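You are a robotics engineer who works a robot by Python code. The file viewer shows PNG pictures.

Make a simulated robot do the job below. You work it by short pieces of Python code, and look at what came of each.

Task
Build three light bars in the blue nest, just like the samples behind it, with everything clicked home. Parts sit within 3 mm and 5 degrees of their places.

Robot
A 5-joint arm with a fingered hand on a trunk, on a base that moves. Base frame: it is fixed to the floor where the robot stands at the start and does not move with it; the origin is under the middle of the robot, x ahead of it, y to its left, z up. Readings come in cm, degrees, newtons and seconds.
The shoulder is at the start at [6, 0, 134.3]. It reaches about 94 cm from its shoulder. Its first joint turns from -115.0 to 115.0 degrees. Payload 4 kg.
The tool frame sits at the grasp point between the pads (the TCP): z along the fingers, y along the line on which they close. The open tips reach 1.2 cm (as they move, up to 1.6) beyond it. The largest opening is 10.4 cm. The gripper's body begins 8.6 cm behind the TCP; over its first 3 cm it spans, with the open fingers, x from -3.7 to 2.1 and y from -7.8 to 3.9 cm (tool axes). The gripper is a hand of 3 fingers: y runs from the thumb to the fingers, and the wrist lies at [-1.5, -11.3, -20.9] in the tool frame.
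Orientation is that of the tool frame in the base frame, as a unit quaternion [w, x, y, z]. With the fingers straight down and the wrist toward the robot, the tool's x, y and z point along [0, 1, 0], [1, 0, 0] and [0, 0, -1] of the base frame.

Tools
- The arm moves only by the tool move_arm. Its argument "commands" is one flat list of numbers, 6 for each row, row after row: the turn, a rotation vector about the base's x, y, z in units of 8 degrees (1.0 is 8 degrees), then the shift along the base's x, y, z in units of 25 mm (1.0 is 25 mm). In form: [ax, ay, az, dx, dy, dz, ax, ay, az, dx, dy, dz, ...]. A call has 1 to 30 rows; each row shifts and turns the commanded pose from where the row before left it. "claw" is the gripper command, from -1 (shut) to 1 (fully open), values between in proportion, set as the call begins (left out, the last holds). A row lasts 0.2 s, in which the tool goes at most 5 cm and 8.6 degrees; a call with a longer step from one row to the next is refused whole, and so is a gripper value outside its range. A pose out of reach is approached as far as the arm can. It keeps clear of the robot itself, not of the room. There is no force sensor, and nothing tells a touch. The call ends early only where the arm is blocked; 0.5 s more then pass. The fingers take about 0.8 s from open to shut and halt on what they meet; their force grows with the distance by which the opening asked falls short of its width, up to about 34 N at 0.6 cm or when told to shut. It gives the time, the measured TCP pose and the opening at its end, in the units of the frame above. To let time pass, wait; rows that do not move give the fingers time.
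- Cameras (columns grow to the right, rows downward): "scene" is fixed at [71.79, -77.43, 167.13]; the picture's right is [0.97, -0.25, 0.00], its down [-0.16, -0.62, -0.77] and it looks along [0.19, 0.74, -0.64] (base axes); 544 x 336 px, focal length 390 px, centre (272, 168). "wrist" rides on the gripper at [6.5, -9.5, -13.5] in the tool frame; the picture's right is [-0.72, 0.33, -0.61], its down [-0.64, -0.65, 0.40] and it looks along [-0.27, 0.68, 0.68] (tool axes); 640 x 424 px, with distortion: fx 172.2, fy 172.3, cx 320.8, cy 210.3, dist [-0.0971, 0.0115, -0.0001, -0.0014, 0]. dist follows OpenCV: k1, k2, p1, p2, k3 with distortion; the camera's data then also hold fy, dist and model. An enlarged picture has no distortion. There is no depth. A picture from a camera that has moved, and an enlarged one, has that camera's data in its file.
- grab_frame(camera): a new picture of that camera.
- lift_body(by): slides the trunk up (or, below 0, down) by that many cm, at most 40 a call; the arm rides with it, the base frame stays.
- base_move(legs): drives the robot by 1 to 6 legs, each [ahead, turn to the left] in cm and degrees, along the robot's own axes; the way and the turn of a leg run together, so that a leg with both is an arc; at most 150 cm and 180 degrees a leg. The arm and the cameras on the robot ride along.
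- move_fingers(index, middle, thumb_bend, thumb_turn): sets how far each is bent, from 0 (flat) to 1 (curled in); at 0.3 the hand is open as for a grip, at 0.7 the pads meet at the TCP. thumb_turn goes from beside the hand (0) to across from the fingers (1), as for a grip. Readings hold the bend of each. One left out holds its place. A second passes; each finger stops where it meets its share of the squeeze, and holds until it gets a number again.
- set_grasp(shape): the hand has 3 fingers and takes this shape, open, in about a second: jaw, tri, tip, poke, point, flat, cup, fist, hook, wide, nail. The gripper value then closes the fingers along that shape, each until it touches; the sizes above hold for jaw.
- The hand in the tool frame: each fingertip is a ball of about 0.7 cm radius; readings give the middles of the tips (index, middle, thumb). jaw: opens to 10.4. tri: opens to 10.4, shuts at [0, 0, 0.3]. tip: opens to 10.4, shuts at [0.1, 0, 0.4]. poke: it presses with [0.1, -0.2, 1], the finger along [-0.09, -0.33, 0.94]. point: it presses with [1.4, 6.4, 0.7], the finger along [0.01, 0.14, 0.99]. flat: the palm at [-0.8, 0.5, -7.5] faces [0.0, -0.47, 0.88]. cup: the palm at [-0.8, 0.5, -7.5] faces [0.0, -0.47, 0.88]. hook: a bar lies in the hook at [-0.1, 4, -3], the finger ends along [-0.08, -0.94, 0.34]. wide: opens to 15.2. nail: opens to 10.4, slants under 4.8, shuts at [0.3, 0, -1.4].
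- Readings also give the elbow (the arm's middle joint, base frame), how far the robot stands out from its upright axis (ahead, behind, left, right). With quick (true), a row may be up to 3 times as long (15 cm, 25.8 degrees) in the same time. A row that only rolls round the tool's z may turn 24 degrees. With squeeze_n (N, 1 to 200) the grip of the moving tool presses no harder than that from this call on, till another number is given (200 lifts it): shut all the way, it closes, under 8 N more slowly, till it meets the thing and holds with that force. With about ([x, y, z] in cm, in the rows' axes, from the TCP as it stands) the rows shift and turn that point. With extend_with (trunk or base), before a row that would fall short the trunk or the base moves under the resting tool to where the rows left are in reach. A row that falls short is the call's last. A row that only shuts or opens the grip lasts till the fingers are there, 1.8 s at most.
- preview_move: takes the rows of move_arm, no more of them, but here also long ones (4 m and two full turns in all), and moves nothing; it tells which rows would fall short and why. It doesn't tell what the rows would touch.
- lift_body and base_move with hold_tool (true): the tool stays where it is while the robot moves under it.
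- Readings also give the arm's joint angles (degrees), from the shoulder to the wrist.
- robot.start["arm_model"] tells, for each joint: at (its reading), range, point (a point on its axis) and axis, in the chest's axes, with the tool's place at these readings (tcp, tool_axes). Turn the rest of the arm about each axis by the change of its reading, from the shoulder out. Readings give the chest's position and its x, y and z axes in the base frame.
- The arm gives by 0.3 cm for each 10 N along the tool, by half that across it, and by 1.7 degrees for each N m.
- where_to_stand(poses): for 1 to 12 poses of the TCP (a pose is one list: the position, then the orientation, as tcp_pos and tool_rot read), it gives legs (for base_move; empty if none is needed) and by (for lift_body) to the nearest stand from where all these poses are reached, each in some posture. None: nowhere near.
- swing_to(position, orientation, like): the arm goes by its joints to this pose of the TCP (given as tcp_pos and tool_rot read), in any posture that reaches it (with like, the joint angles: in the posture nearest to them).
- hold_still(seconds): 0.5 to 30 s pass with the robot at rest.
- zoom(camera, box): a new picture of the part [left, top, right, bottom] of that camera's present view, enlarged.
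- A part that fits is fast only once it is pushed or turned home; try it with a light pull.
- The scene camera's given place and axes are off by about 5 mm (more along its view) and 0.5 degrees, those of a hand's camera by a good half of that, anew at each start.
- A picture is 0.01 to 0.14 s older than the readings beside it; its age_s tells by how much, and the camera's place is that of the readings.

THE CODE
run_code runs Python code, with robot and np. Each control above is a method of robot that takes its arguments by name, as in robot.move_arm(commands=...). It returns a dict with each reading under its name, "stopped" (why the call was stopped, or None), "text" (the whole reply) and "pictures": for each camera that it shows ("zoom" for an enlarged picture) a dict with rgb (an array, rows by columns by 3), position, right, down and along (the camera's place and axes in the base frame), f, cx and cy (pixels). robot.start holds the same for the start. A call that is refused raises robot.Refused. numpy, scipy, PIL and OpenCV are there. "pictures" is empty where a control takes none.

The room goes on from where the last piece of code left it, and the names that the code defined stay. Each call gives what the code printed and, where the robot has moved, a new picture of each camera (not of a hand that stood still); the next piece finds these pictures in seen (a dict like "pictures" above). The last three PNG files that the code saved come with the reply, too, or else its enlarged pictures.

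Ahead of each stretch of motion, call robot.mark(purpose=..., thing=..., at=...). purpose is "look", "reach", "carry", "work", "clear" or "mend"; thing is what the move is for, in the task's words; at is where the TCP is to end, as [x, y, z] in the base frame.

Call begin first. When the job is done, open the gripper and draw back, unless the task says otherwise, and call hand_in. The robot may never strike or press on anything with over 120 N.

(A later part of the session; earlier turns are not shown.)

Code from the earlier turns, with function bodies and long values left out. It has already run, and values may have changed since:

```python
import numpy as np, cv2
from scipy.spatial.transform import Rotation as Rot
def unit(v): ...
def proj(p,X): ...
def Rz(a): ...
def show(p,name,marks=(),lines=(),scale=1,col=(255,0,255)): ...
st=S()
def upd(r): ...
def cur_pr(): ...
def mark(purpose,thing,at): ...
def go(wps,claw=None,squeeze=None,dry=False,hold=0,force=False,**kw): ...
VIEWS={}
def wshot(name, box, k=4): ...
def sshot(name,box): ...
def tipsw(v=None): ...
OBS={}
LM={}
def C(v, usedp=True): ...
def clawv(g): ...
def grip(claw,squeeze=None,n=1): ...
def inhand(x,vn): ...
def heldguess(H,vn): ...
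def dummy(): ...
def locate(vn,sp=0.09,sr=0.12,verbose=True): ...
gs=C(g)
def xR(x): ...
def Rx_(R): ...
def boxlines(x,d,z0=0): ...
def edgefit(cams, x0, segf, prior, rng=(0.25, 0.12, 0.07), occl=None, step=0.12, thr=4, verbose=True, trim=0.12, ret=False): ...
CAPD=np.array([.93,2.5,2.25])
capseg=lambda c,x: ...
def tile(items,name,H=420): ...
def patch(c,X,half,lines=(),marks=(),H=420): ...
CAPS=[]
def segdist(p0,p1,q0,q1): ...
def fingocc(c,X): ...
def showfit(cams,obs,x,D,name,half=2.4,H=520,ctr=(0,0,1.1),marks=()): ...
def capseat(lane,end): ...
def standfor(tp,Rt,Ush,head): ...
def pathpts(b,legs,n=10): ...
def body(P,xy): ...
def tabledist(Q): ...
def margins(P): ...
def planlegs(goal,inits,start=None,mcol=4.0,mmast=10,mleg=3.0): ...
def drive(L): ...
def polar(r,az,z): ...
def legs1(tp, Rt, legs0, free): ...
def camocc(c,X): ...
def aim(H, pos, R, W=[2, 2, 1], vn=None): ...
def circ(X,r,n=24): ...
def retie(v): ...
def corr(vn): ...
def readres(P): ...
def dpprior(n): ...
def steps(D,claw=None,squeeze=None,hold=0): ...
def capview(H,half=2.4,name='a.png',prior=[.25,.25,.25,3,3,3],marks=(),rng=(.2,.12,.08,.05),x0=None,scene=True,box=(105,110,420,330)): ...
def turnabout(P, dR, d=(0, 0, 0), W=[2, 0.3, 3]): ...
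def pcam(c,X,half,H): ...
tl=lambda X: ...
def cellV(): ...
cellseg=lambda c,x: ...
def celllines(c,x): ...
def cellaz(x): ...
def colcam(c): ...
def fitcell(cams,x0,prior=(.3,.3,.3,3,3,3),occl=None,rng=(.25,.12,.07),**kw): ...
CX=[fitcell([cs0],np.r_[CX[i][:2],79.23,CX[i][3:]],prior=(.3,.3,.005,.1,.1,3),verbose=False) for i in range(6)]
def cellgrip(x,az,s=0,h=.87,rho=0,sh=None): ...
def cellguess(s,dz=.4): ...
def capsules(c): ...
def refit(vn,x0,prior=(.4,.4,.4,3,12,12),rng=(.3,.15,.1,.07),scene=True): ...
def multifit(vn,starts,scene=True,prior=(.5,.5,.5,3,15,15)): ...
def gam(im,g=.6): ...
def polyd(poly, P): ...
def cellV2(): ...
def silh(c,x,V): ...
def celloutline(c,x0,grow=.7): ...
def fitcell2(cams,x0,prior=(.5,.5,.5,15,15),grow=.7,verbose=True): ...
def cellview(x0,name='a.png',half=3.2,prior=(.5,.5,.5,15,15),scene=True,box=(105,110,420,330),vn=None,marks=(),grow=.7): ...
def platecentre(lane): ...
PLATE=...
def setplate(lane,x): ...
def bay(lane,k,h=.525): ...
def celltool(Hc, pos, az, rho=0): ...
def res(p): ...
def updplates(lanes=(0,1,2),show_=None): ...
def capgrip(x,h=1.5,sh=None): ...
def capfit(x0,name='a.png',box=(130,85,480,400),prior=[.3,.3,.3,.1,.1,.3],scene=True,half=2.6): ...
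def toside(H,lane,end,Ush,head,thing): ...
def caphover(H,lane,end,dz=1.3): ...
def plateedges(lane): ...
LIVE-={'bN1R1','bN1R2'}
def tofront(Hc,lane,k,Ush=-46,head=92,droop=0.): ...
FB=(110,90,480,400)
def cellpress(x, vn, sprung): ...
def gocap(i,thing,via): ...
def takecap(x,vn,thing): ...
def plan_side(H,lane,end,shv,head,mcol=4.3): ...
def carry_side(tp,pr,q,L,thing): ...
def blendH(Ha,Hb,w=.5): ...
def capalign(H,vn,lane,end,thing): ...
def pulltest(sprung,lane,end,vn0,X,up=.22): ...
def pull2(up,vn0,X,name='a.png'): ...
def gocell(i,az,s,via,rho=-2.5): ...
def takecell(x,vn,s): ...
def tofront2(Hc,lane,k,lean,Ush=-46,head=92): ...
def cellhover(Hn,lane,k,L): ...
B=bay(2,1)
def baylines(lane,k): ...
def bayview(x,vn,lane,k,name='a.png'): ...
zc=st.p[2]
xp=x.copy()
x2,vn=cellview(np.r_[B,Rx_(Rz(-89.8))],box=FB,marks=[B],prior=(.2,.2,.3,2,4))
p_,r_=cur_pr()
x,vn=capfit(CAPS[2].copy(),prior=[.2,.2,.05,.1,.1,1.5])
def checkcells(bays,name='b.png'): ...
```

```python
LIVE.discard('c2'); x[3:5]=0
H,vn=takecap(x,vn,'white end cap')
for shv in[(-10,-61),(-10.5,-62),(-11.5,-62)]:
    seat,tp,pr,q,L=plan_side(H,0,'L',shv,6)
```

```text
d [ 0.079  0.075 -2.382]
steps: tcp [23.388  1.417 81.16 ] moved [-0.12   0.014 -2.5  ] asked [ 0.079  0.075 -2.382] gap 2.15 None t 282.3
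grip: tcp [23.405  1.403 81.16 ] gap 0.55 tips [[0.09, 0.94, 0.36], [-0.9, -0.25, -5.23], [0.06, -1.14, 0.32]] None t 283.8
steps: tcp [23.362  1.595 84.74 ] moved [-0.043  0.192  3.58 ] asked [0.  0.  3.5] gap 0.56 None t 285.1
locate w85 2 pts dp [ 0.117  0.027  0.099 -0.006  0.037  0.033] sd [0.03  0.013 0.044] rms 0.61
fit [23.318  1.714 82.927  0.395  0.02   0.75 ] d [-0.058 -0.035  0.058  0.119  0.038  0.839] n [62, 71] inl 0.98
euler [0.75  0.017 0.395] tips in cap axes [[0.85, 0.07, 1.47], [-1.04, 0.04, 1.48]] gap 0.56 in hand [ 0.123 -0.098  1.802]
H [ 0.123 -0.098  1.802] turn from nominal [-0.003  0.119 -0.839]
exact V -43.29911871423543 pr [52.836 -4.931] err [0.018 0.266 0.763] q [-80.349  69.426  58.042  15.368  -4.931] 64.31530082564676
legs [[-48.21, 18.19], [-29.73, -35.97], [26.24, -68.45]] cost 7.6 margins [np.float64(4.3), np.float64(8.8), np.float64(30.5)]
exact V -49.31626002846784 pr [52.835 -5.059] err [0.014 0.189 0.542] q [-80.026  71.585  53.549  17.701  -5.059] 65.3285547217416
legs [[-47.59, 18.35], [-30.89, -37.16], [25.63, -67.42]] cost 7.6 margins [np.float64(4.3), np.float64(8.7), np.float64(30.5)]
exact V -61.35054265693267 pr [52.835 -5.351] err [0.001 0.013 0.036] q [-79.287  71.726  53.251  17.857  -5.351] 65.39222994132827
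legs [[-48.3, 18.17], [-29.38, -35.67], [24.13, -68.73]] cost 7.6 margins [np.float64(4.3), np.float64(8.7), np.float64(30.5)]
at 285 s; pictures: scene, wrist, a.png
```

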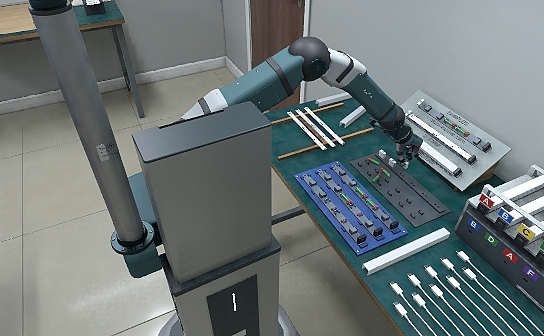

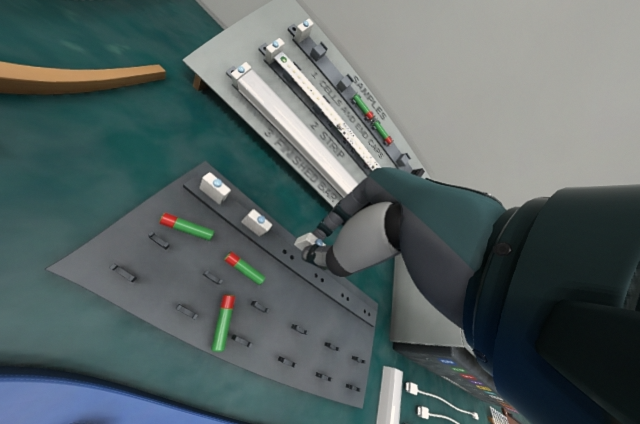

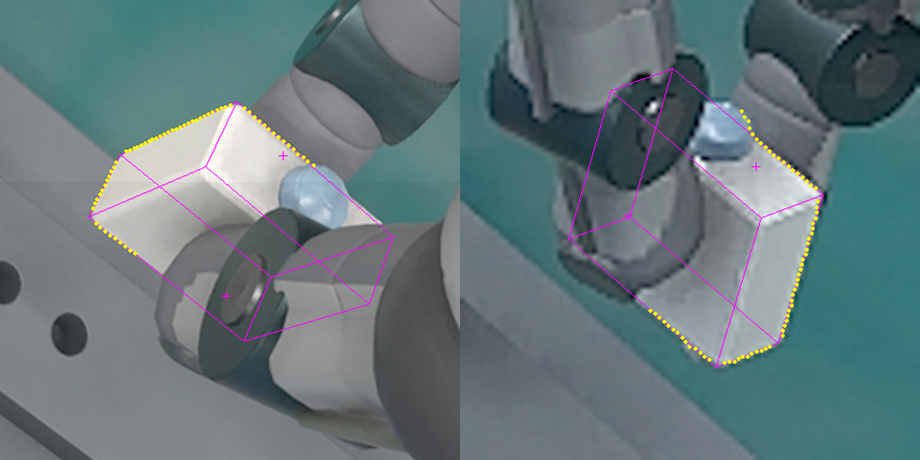

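```python
seat,tp,pr,q,L=plan_side(H,0,'L',(-10.4,-62),6)
carry_side(tp,pr,q,L,'white end cap')
SKIP=['n2','n1','g0','g1','g2','c0','c1']
def caphover2(H,lane,end,dz=1.3):
    seat=capseat(lane,end); t,pr=aim(H,seat+[0,0,dz],Rz(90+PLATE[lane][5]))
    d=unit((t-st.p)*[1,1,0])
    go([(t-d*6+[0,0,5],*pr),(t-d*.5+[0,0,3.0],*pr),(t+[0,0,1.2],*pr,2),(t,*pr,1.2)],v=4.5,blend=2,acc=1.2,hold=1)
caphover2(H,0,'L')
LB=(130,85,480,330)
x,vn=capfit(lambda v: heldguess(H,v),box=LB,prior=[.15,.15,.15,2,2,2]); seat=capseat(0,'L'); print('x-seat',x[:3]-seat,[n for v,n in OBS if v==vn])
gam(show(C(vn),None,[LM[n] for v,n in OBS if v==vn]),.8).save('b.png')
```

```text
exact V -48.11283176562137 pr [52.835 -5.029] err [0.015 0.207 0.592] q [-80.1    71.573  53.576  17.687  -5.029] 65.32291708194367
legs [[-47.52, 18.37], [-31.04, -37.31], [25.78, -67.29]] cost 7.6 margins [np.float64(4.3), np.float64(8.7), np.float64(30.5)]
go 36 rows: tcp [-91.879   9.581  88.84 ] err [-0.126 -0.104 -0.16 ] [-0.088  0.06   0.158] gap 0.49 stop None
["joints allow a turn about the tool's z of: [0.0, 0.0]"]
drive: base [-16.085 -63.063   6.43 ] err [ 0.286 -0.431  0.43 ] sh [-10.436 -62.383 112.433] t 301.0 None []
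aim [-6.433 13.744 82.629] [52.835 -5.034] turn left [0.015 0.204 0.585]
go 11 rows: tcp [-6.268 13.781 82.67 ] err [0.165 0.037 0.041] [-0.008  0.028 -0.126] gap 0.31 stop None
["joints allow a turn about the tool's z of: [0.0, 0.0]"]
locate w86 7 pts dp [ 0.092  0.054  0.05  -0.033  0.004  0.062] sd [0.02 0.02 0.03] rms 0.08
fit [-6.236 13.684 80.69  -6.416  5.31  91.487] d [ 0.111 -0.002 -0.141 -7.477 -0.974  0.843] n [68, 61] inl 0.94
euler [91.59   7.446 -0.599] tips in cap axes [[0.66, 0.1, 1.4], [-1.13, -0.04, 1.68]] gap 0.31 in hand [ 0.02  -0.101  1.949]
x-seat [0.225 0.036 1.166] ['bN0L1', 'bN0L2', 'bN1L1', 'bN1L2', 'bN2L1', 'bN2L2', 'bN2T']
at 304 s; pictures: scene, wrist, a.png, b.png
```

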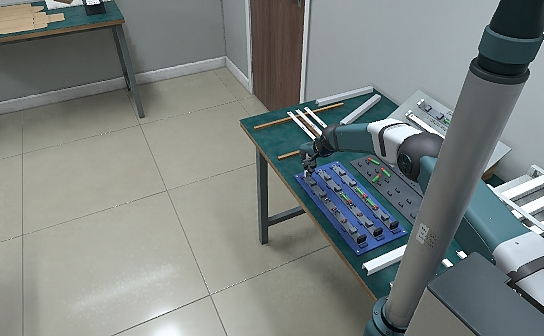

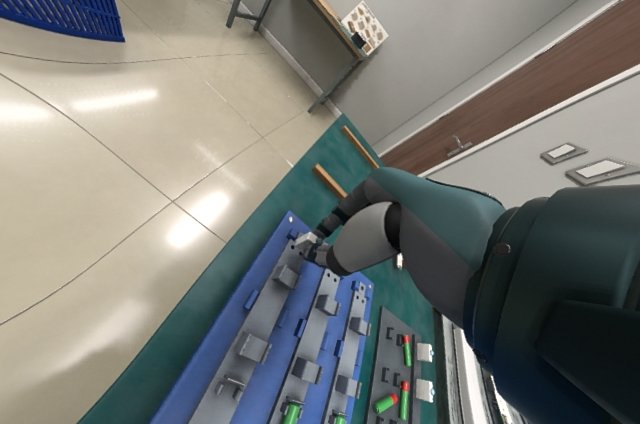

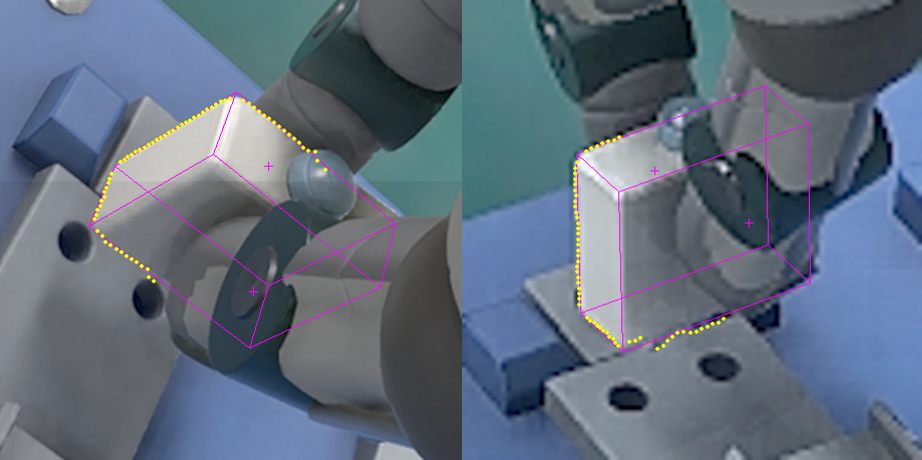

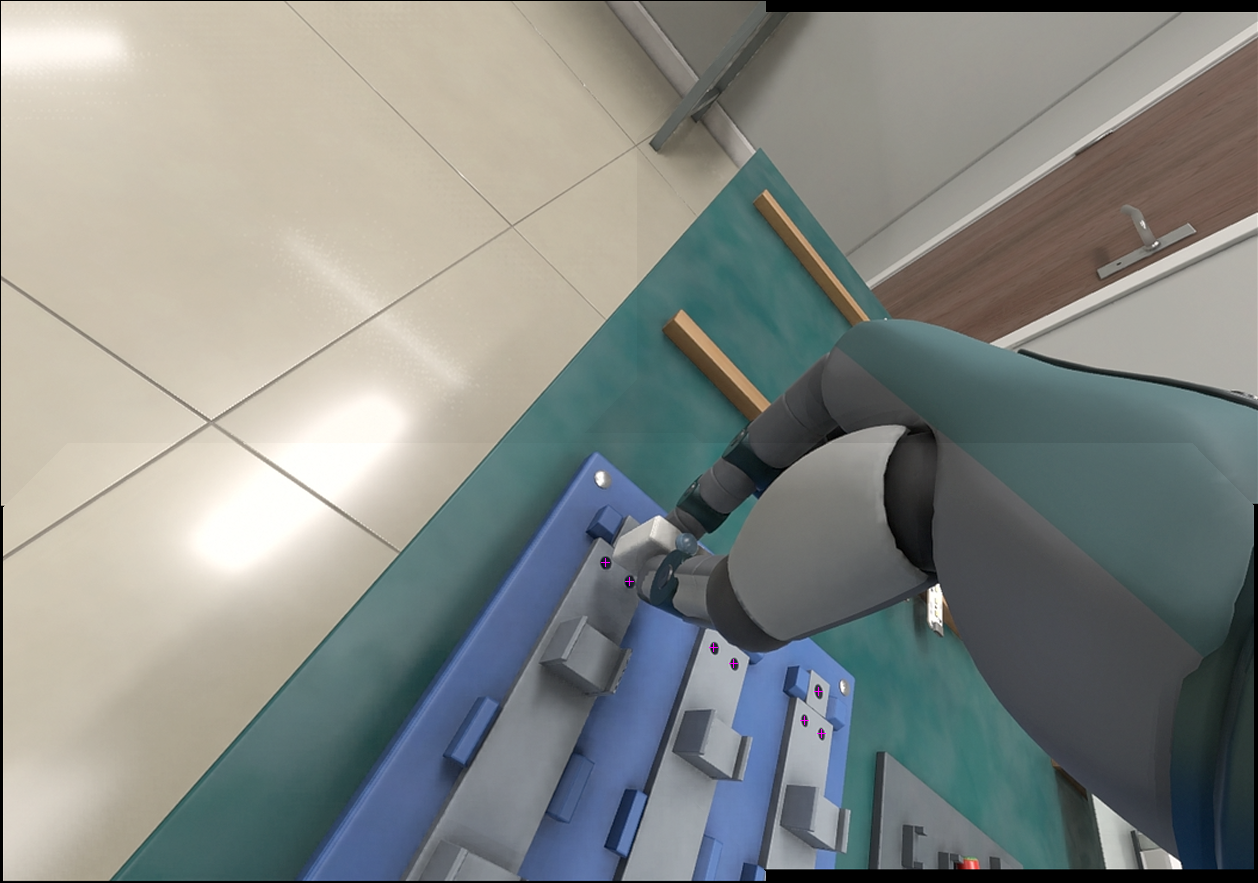

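```python
c=C(vn+'h'); cs=C('s'+vn); cs['tp']=c['tp']; cs['tR']=c['tR']
x2,ob=edgefit([c,cs],x,capseg,[.2,.2,.2,6,6,6],occl=camocc,thr=1.5,step=.06,ret=True,rng=(.12,.08,.05))
print(Rot.from_matrix(xR(x2)).as_euler('ZYX',degrees=True),x2[:3]-seat,st.tips,st.r['bend'])
showfit([c,cs],ob,x2,CAPD,'a.png',half=2.2,ctr=(0,0,.9),H=640)
c0=C('w85h'); X0=c0['tp']+c0['tR']@np.array([0,0,.8]); X1=c['tp']+c['tR']@np.array([0,0,.8])
tile([gam(show(pcam(c0,X0,2.6,600),None),.8),gam(show(pcam(c,X1,2.6,600),None),.8)],'b.png',600)
print(VIEWS['w85h']['tips'])
```

```text
fit [-6.215 13.732 80.646 -6.506  5.622 93.315] d [ 0.021  0.048 -0.044 -0.236  0.259  1.821] n [87, 82] inl 0.97
[93.447  7.67  -0.328] [0.246 0.084 1.123] [[ 0.09  0.73  0.64]
 [-0.76 -0.22 -5.84]
 [-0.12 -1.    0.14]] [0.67, 1.0, 0.68, 1.0]
[[ 0.12  0.75  0.33]
 [-0.75 -0.29 -5.77]
 [ 0.06 -1.14  0.32]]
at 304 s; pictures: a.png, b.png
```

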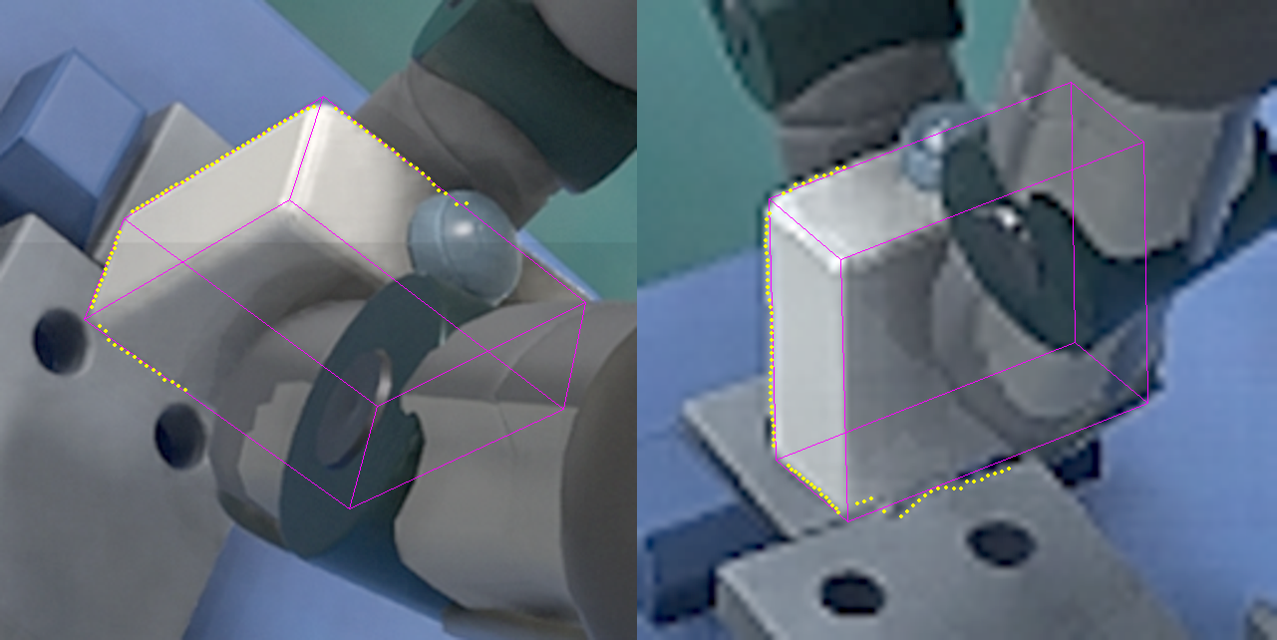

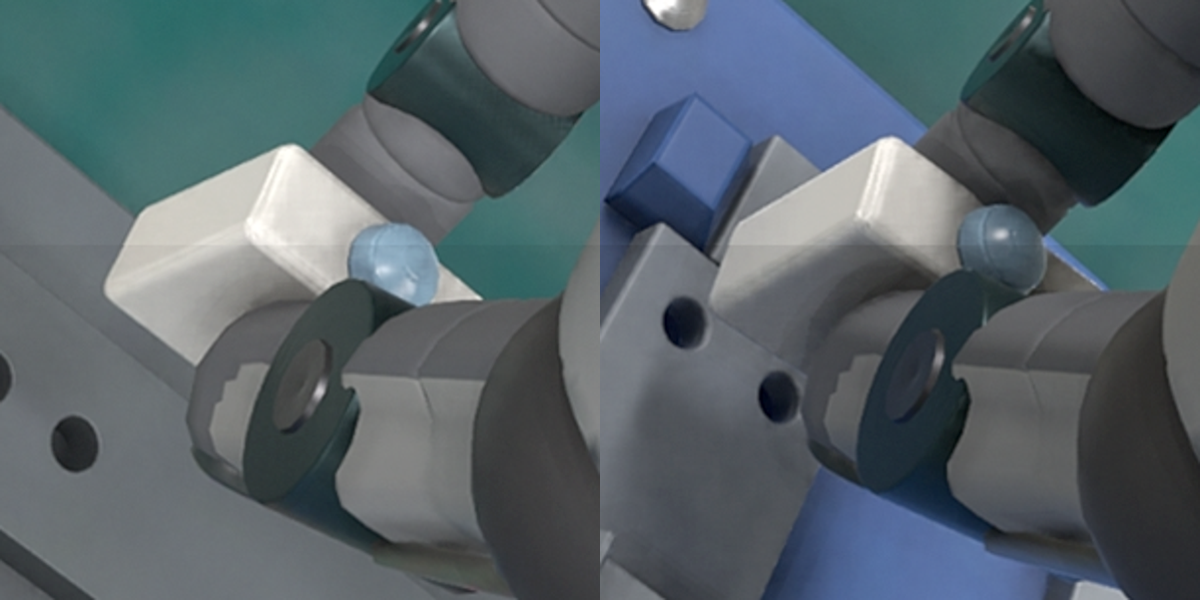

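```python
H=blendH(inhand(x,vn),inhand(x2,vn),.5)
def capalign(H,vn,lane,end,thing,box,dz=.62):
    seat=capseat(lane,end); mark('work',thing,st.p+[0,0,-1.2])
    t,pr=aim(H,seat+[0,0,dz],Rz(90+PLATE[lane][5]),vn=vn)
    go([(t,*pr)],v=1.2,w=4,acc=.5,hold=1)
    x,vn=capfit(lambda v: heldguess(H,v),box=box,prior=[.15,.15,.15,2,2,2]); print('x-seat',x[:3]-seat); return x,vn
x,vn=capalign(H,vn,0,'L','white end cap',LB,dz=.7)
```

```text
aim [-6.525 13.464 82.186] [45.331 -2.858] turn left [0.014 0.185 0.689]
go 3 rows: tcp [-6.656 13.572 82.32 ] err [-0.182  0.109  0.101] [ 0.129 -0.145  0.061] gap 0.31 stop None
["joints allow a turn about the tool's z of: [0.0, 0.0]"]
locate w87 5 pts dp [0.08  0.058 0.015 0.041 0.054 0.001] sd [0.025 0.025 0.03 ] rms 0.35
fit [-6.615 13.682 80.306  0.703 -0.135 91.728] d [-0.038  0.002  0.017  0.438  0.274  0.715] n [64, 3] inl 0.99
euler [91.728 -0.537  0.352] tips in cap axes [[0.69, 0.03, 1.67], [-1.06, 0.1, 1.65]] gap 0.31 in hand [ 0.048 -0.073  1.953]
x-seat [-0.154  0.035  0.783]
at 304 s; pictures: scene, wrist, a.png
```

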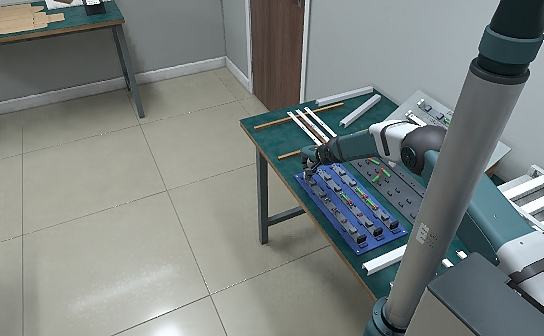

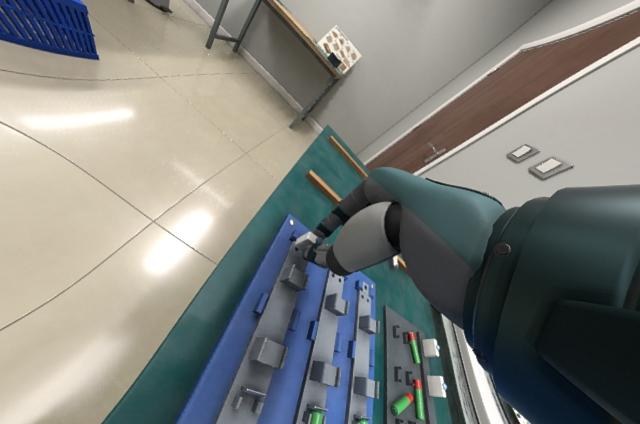

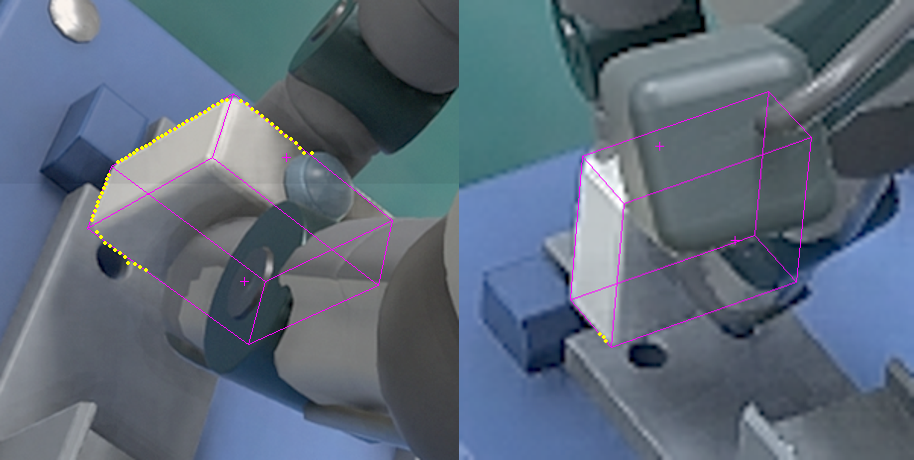

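```python
H=blendH(H,inhand(x,vn),.5); d=seat-x[:3]
steps([(d[0]*.8,d[1]*.8,-.25)],hold=1)
x,vn=capfit(lambda v: heldguess(H,v),box=LB,prior=[.1,.1,.1,1.5,1.5,1.5]); print('x-seat',x[:3]-seat)
```

```text
steps: tcp [-6.462 13.473 81.72 ] moved [ 0.194 -0.1   -0.6  ] asked [ 0.123 -0.028 -0.25 ] gap 0.32 None t 304.9
locate w88 4 pts dp [ 0.125  0.03   0.044  0.031 -0.138  0.017] sd [0.042 0.031 0.038] rms 0.18
fit [-6.504 13.705 79.894  0.72  -0.004 91.595] d [-0.03   0.005  0.008  0.225  0.207  0.25 ] n [64, 3] inl 1.00
euler [91.594 -0.465  0.448] tips in cap axes [[0.69, 0.02, 1.67], [-1.06, 0.09, 1.65]] gap 0.32 in hand [ 0.059 -0.07   1.954]
x-seat [-0.043  0.057  0.37 ]
at 305 s; pictures: scene, wrist, a.png
```

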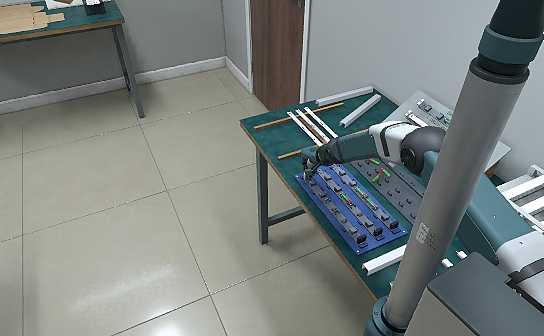

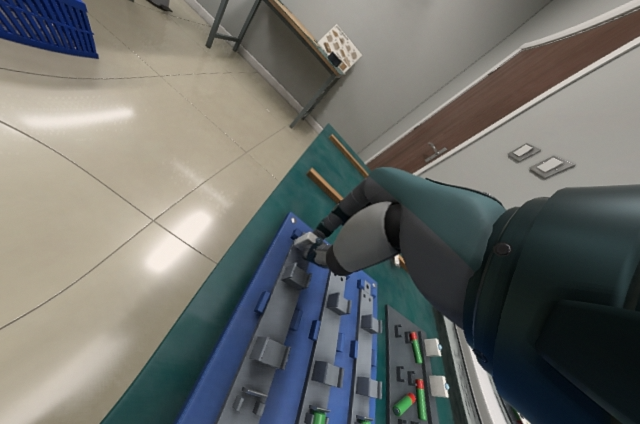

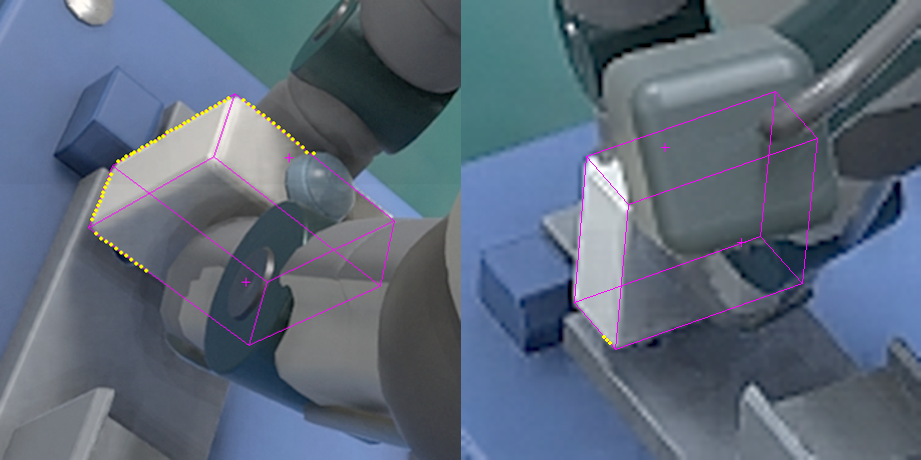

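```python
d=seat-x[:3]
steps([(d[0]*.7,d[1]*.7,-.15),(0,0,-.17)],hold=1)
x,vn=capfit(lambda v: heldguess(H,v),box=LB,prior=[.1,.1,.15,1.5,1.5,1.5]); print('x-seat',x[:3]-seat)
```

```text
steps: tcp [-6.413 13.412 81.57 ] moved [ 0.049 -0.061 -0.15 ] asked [ 0.03 -0.04 -0.32] gap 0.32 None t 305.8
locate w89 3 pts dp [0.107 0.062 0.074 0.017 0.026 0.016] sd [0.046 0.033 0.038] rms 0.11
fit [-6.467 13.638 79.675  1.039 -0.614 91.169] d [-0.032  0.032  0.013  0.906  0.038 -0.168] n [64, 2] inl 1.00
euler [91.169 -1.052  0.259] tips in cap axes [[0.68, 0.02, 1.66], [-1.07, 0.08, 1.66]] gap 0.32 in hand [ 0.062 -0.042  1.952]
x-seat [-0.006 -0.009  0.152]
at 306 s; pictures: scene, wrist, a.png
```

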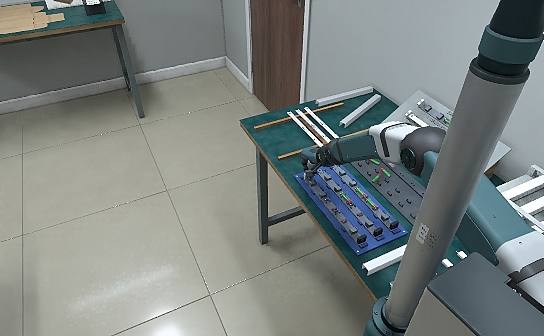

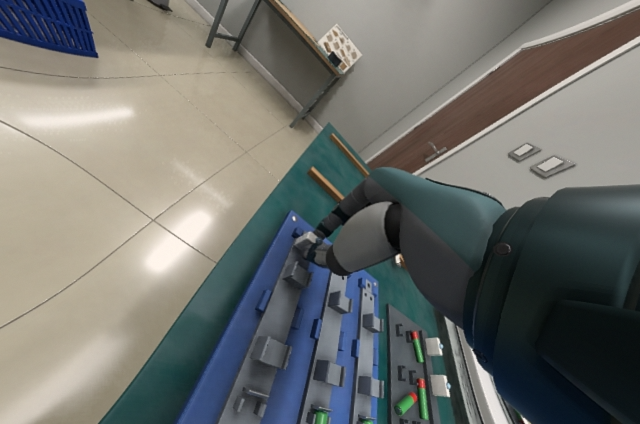

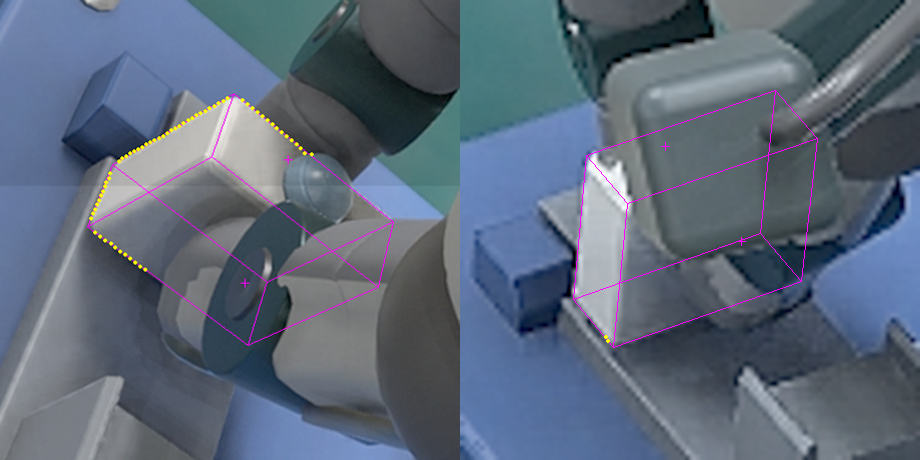

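```python
z0=st.p[2]
steps([(0,0,0),(0,0,-.26),(0,0,-.26),(0,0,-.26),(0,0,-.26),(0,0,-.26)],claw=-1,squeeze=32,hold=2)
print('sprung',1.3-(z0-st.p[2]))
x,vn=capfit(x,box=LB,prior=[.1,.1,.2,1.5,1.5,1.5]); print('x-seat',x[:3]-seat)
```

```text
steps: tcp [-6.375 13.496 81.22 ] moved [ 0.037  0.084 -0.35 ] asked [ 0.   0.  -1.3] gap 0.17 None t 307.5
sprung 0.9500000000000057
locate w90 3 pts dp [ 0.132  0.043  0.044  0.043 -0.012  0.037] sd [0.047 0.033 0.037] rms 0.11
fit [-6.465 13.587 79.614  0.396 -0.421 91.147] d [ 0.002 -0.051 -0.062 -0.527 -0.291 -0.025] n [64] inl 0.97
euler [91.148 -0.519 -0.021] tips in cap axes [[0.74, -0.04, 1.41], [-1.0, -0.05, 1.33]] gap 0.17 in hand [ 0.1   -0.104  1.673]
x-seat [-0.004 -0.061  0.09 ]
at 308 s; pictures: scene, wrist, a.png
```

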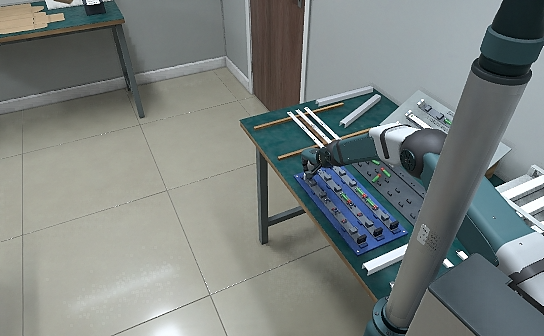

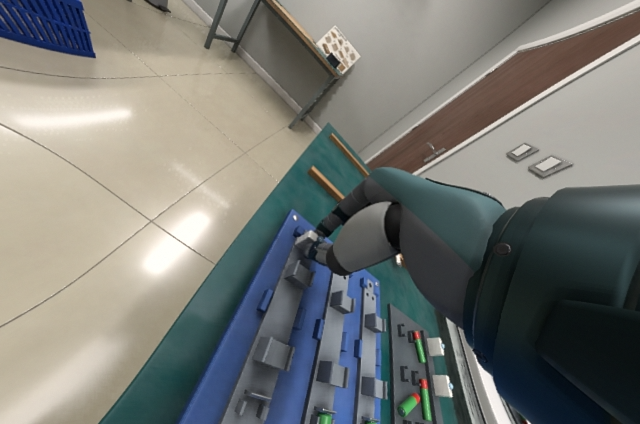

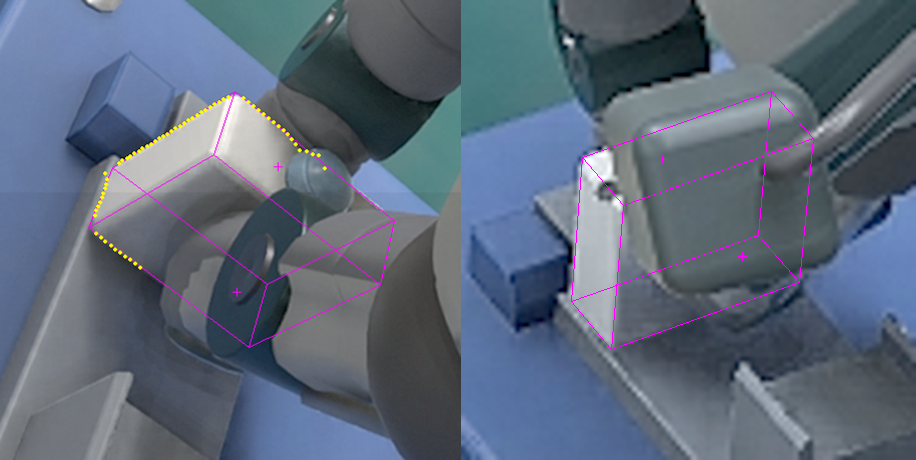

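```python
def pull3(sprung,vn0,X,up=.3):
    c0=C(vn0+'h')
    steps([(0,0,sprung*.5),(0,0,sprung*.5),(0,0,up)],squeeze=12,claw=-1,hold=1)
    wshot('pt',[255,195,361,285],6); c1=C('pt'); sshot('spt',[int(v_) for v_ in np.r_[proj(gs,X)-[44,27],proj(gs,X)+[44,27]]])
    a=gam(show(pcam(c0,X+[-.5,0,.3],2.2,500),None),.8)
    c1b=dict(c0); c1b['rgb']=c1['rgb']; b=gam(show(pcam(c1b,X+[-.5,0,.3],2.2,500),None),.8)
    s0=gam(show(pcam(C('s'+vn0),X+[-.5,0,.3],2.6,500),None),.8); s1=gam(show(pcam(C('spt'),X+[-.5,0,.3],2.6,500),None),.8)
    tile([a,b],'a.png',500); tile([s0,s1],'b.png',500)
z1=st.p[2]; pull3(1.0,vn,seat,.35)
```

```text
steps: tcp [-6.038 13.5   81.61 ] moved [0.337 0.004 0.39 ] asked [0.   0.   1.35] gap 0.26 None t 308.8
at 309 s; pictures: scene, wrist, a.png, b.png
```

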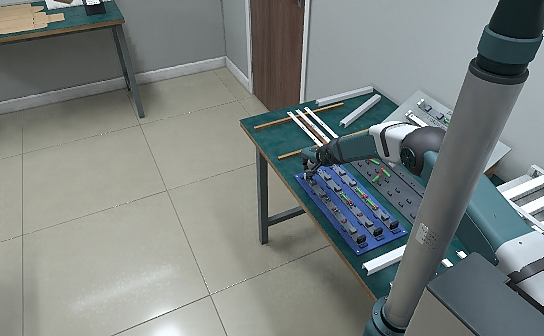

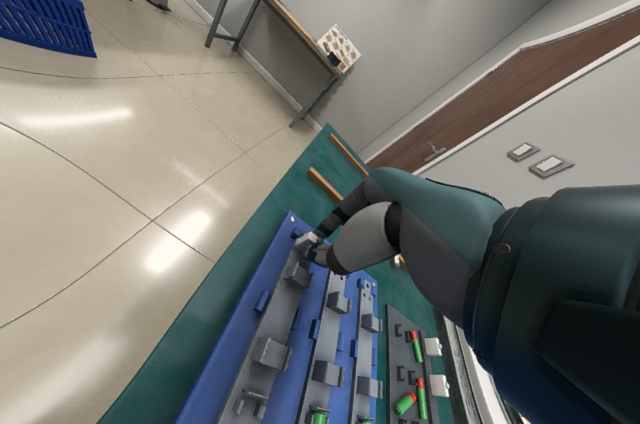

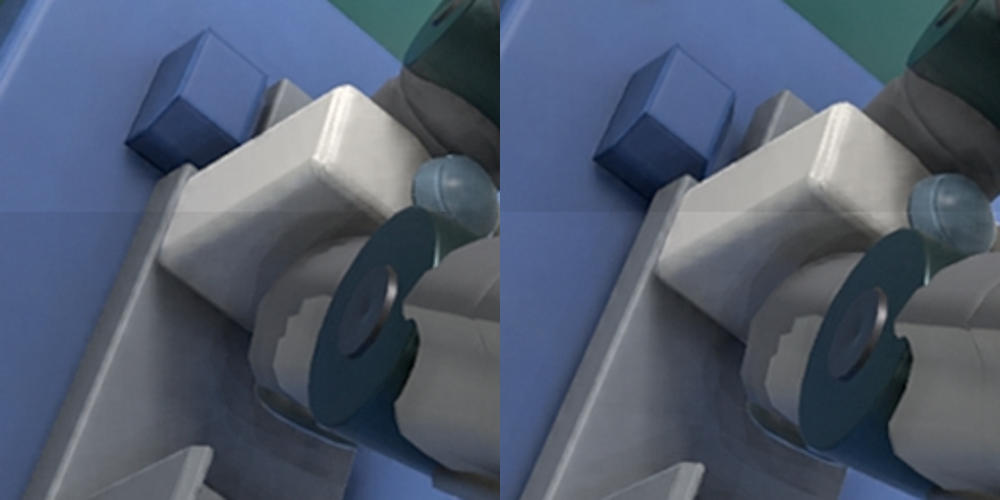

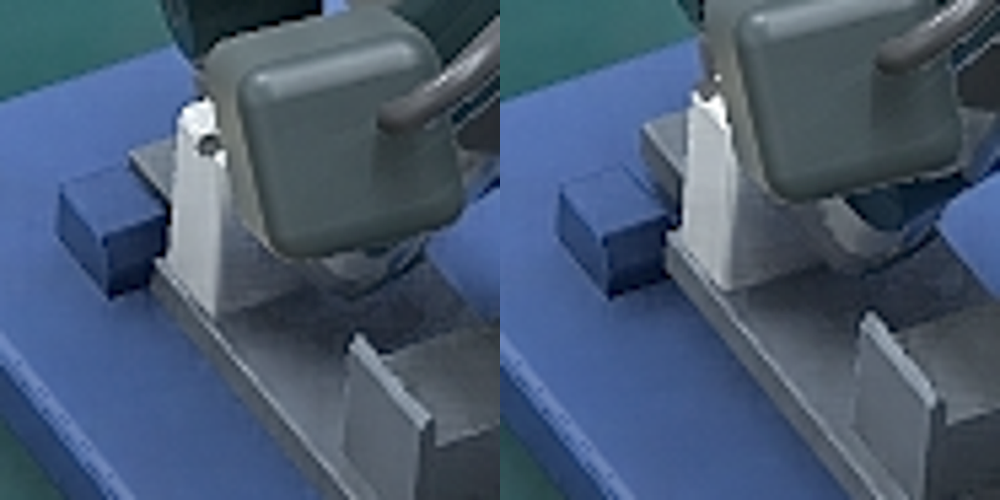

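```python
mark('clear','white end cap',st.p+[0,0,5])
steps([(-.2,0,-.2),(0,0,-.17)])
steps([(0,0,0)],claw=clawv(1.5),squeeze=20)
for n in('bN0L1','bN0L2'): LIVE.discard(n)
def gocell(i,az,s,via,rho=-2.5,op=1.85):
    tp,R,pr=cellgrip(CX[i],az,s,rho=rho)
    mark('reach','cell',tp)
    back=unit((st.sh-tp)*[1,1,0])
    go(via+[(tp+back*1.0+[0,0,7],*pr)],v=4.2,blend=2,acc=1.3)
    if st.r['shape']!='nail': upd(robot.set_grasp(shape='nail'))
    go([(tp+[0,0,4.0],*pr),(tp+[0,0,1.7],*pr,1.0)],claw=clawv(op),squeeze=34,v=1.6,hold=2)
    return tp,R,pr
p_,r_=cur_pr()
tp,R,pr=gocell(2,99,.7,[(st.p+[0,-.2,3.2],p_,r_,1.8),(st.p+[3,-1,6],p_,r_-3)],op=2.1)
updplates()
SKIP=['n2','n1','g0','g1','g2','c0','c1','bN0T']
x,vn=cellview(CX[2].copy(),prior=(.3,.3,.05,5,.5)); print(x-CX[2],st.tips,corr(vn))
```

```text
steps: tcp [-6.701 13.347 81.39 ] moved [-0.663 -0.153 -0.22 ] asked [-0.2   0.   -0.37] gap 0.28 None t 309.5
steps: tcp [-6.795 13.437 81.37 ] moved [-0.094  0.09  -0.02 ] asked [0 0 0] gap 1.54 None t 310.8
cellgrip [15.999  4.435 78.374] theta 26.8 [ 43.297 -38.277] [0.002 0.005 0.005] (array([-62.783,  65.672,  76.427,  -8.802, -38.277]), np.float64(59.15819201078612))
go 10 rows: tcp [15.642  3.429 85.07 ] err [ 0.009 -0.076 -0.304] [-0.159  0.079 -0.189] gap 1.53 stop None
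["joints allow a turn about the tool's z of: [0.0, 0.0]"]
go 5 rows: tcp [16.061  4.508 80.34 ] err [0.061 0.073 0.266] [-0.102 -0.065  0.079] gap 1.99 stop None
["joints allow a turn about the tool's z of: [0.0, 0.0]"]
plate 1 3 pose [-0.572 -1.178 79.532  0.    -0.     0.263] sd [0.039 0.018 0.003 0.01  0.02  0.138] rms 0.05
   shift [-0.    -0.     0.     0.     0.    -0.003]
plate 2 3 pose [ 5.217 -1.165 79.53   0.    -0.     0.221] sd [0.04  0.019 0.003 0.01  0.02  0.138] rms 0.07
   shift [-0.001 -0.001  0.     0.     0.    -0.   ]
locate w91 3 pts dp [ 0.208 -0.011  0.045 -0.018  0.062  0.024] sd [0.018 0.055 0.032] rms 0.19
cellfit [14.497  3.861 79.193 23.302  0.173] [296, 113] inl 0.70
tips z [81.625 81.619] mid-cell (cell axes) [0.853 0.041 2.427] in hand [ 2.016 -0.476  0.243] [-0.86   0.247  0.445] gap 1.99
[-0.068 -0.058 -0.037  0.033 -0.161  0.044] [[ 0.25  1.42 -1.5 ]
 [-0.88 -0.36 -4.74]
 [ 0.15 -1.67 -1.59]] [0.036 0.039 0.002]
at 316 s; pictures: scene, wrist, a.png
```

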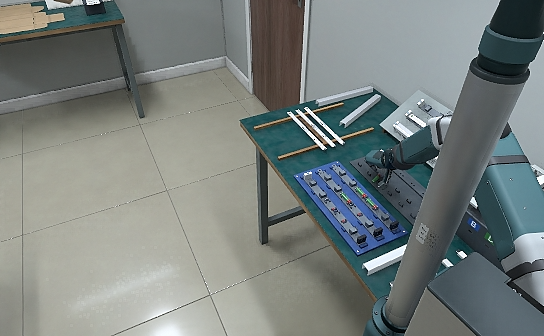

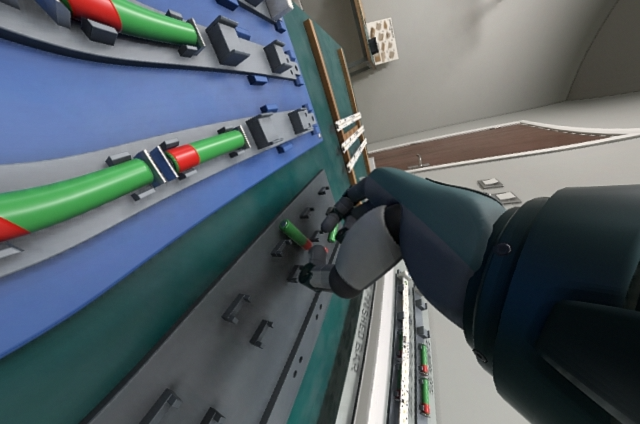

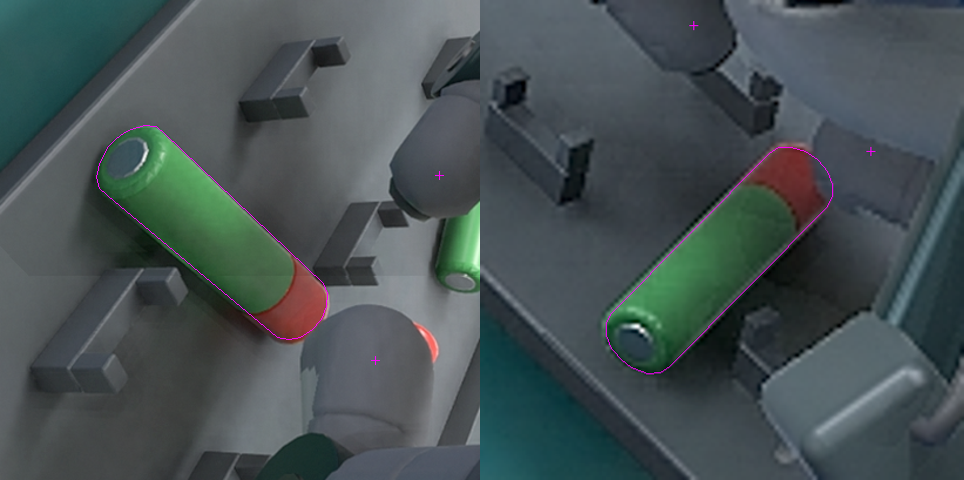

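```python
x_=takecell(x,vn,.62)
x,vn=cellview(CX[2].copy(),prior=(.3,.3,.05,5,.5)); print(x-CX[2],st.tips,corr(vn))
u,v=proj(gs,PLATE[0][:3]); sshot('sp',[290,150,400,260]); c=C('sp')
xx,D=plateedges(0); gam(show(c,None,[LM['bN0T']],boxlines(xx,D),scale=1.6),.8).save('b.png')
```

```text
cellfit [14.496  3.841 79.2   22.811  0.213] [296] inl 0.94
wrist only [-0.001 -0.02   0.007] mid [0.863 0.067 2.419] d [-0.198 -0.156 -0.001] -2.0521909139175705
steps: tcp [15.863  4.333 78.44 ] moved [-0.198 -0.175 -1.9  ] asked [-0.198 -0.156 -2.052] gap 2.09 None t 317.4
tips z [79.649 79.675]
locate w92 1 pts dp [ 0.025 -0.049 -0.207 -0.127 -0.09  -0.037] sd [0.02  0.064 0.034] rms 0.47
cellfit [14.029  3.469 79.092 23.556 -0.723] [311, 77] inl 0.73
tips z [79.315 79.339] mid-cell (cell axes) [0.967 0.352 0.247] in hand [ 1.056 -0.521 -1.669] [-0.852  0.252  0.46 ] gap 2.09
[-0.536 -0.451 -0.138 -0.151  0.722  0.297] [[ 0.23  1.82 -1.38]
 [-0.9  -0.35 -4.68]
 [ 0.18 -1.67 -1.56]] [-0.244 -0.042 -0.333]
at 317 s; pictures: scene, wrist, a.png, b.png
```

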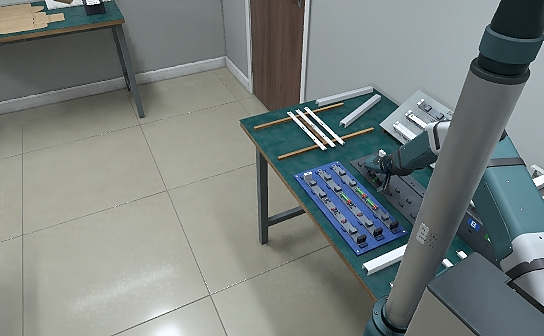

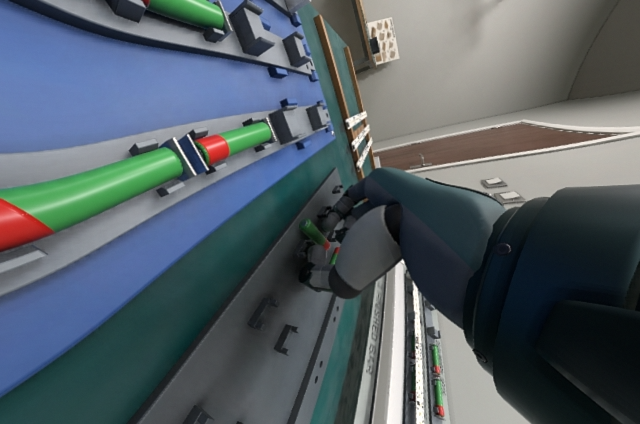

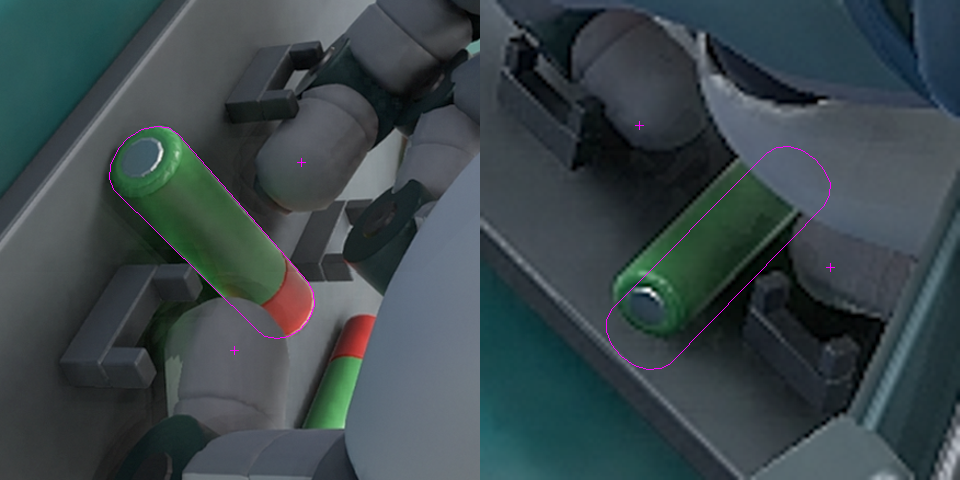

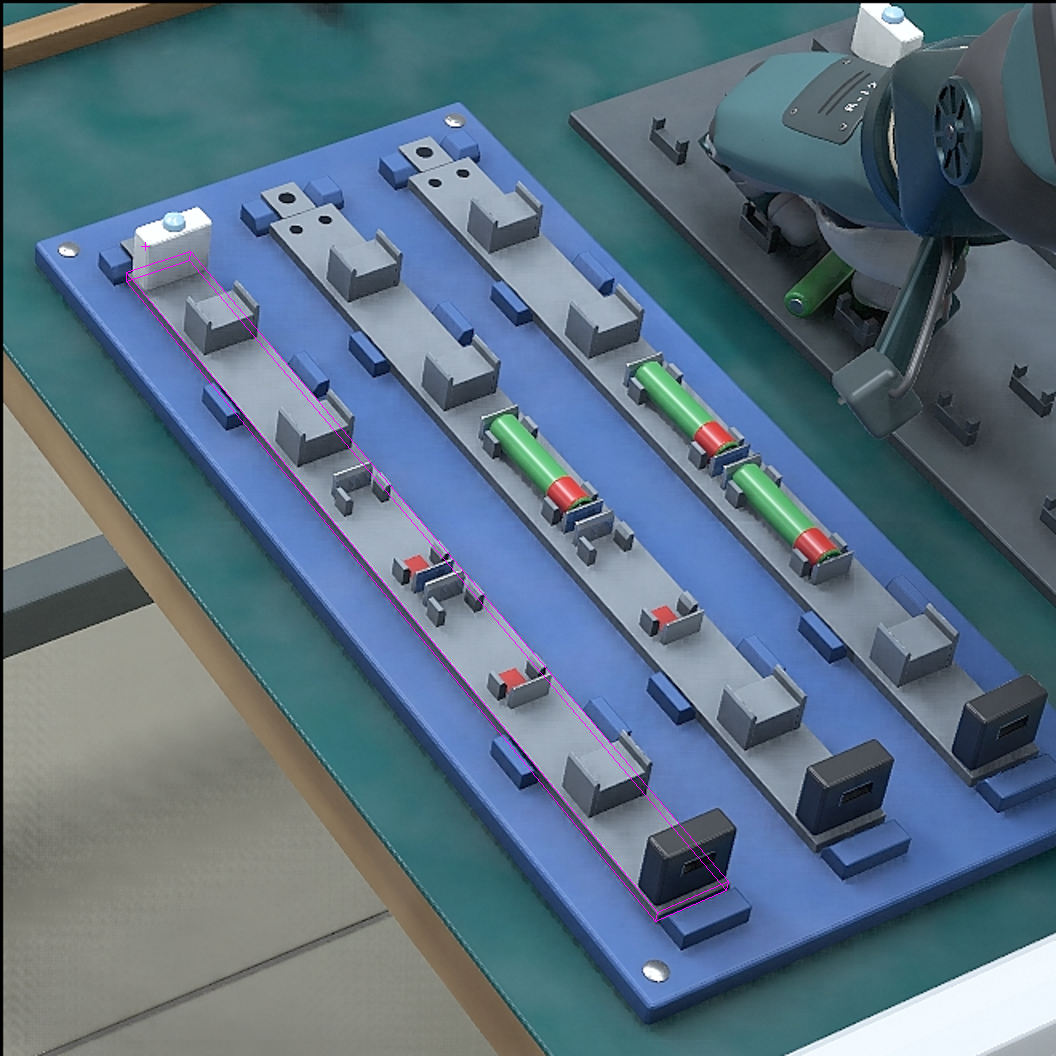

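```python
for k in [k for k in OBS if k[0]==vn]: del OBS[k]
locate(vn)
xw=fitcell2([C(vn+'h')],CX[2].copy(),prior=(.6,.6,.3,4,.3)); m=tipsw(C(vn))[[0,2]].mean(0); o=(m-xw[:3])@xR(xw); print(xw[:3]-CX[2][:3],o)
xs=fitcell2([C('s'+vn)],CX[2].copy(),prior=(.3,.3,.02,4,.3)); print(xs[:3]-CX[2][:3],(m-xs[:3])@xR(xs)); dummy()
```

```text
locate w92 0 pts dp [ 0.135 -0.004  0.063 -0.08  -0.033 -0.088] sd [0.06 0.06 0.06] rms None
cellfit [14.292  3.725 79.213 22.617 -0.04 ] [309] inl 0.89
[-0.272 -0.195 -0.017] [0.742 0.232 0.385]
cellfit [14.492  3.88  79.23  21.614  0.009] [77] inl 0.45
[-0.072 -0.04  -0.   ] [0.495 0.175 0.368]
at 317 s; pictures: a.png
```

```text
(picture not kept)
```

```python
steps([(0.02,-.15,0)])
grip(-1,5)
mark('carry','cell',st.p+[0,0,2.4])
steps([(0,0,.8)]*3,hold=1)
SKIP=['n2','n1','g0','g1','g2','c0','c1','bN0T','bN1T','bN2T','bN1L1','bN1L2','bN2L1','bN2L2']
x,vn=cellview(cellguess(.65),prior=(.4,.4,.4,12,15)); Hc=inhand(x,vn); print(cellaz(x),st.tips)
```

```text
steps: tcp [16.018  4.343 78.24 ] moved [ 0.155  0.01  -0.2  ] asked [ 0.02 -0.15  0.  ] gap 2.07 None t 317.9
grip: tcp [15.929  4.31  78.31 ] gap 0.8 tips [[0.3, 0.99, -1.41], [-0.85, -0.43, -4.9], [0.4, -1.32, -1.54]] None t 319.0
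steps: tcp [15.757  4.161 80.84 ] moved [-0.172 -0.149  2.53 ] asked [0.  0.  2.4] gap 0.54 None t 320.1
locate w93 0 pts dp [ 0.04  -0.022  0.075  0.016  0.014 -0.006] sd [0.06 0.06 0.06] rms None
cellfit [ 14.18    3.257  82.172 -12.237  36.078] [268, 85] inl 0.32
tips z [81.831 81.972] mid-cell (cell axes) [ 0.327  0.678 -0.573] in hand [ 0.833 -0.612 -2.032] [-0.944 -0.267 -0.195] gap 0.54
(np.float64(-12.237442018943835), np.float64(36.07783451708929)) [[ 0.31  0.89 -1.31]
 [-0.89 -0.42 -5.42]
 [ 0.18 -1.31 -1.51]]
at 320 s; pictures: scene, wrist, a.png
```

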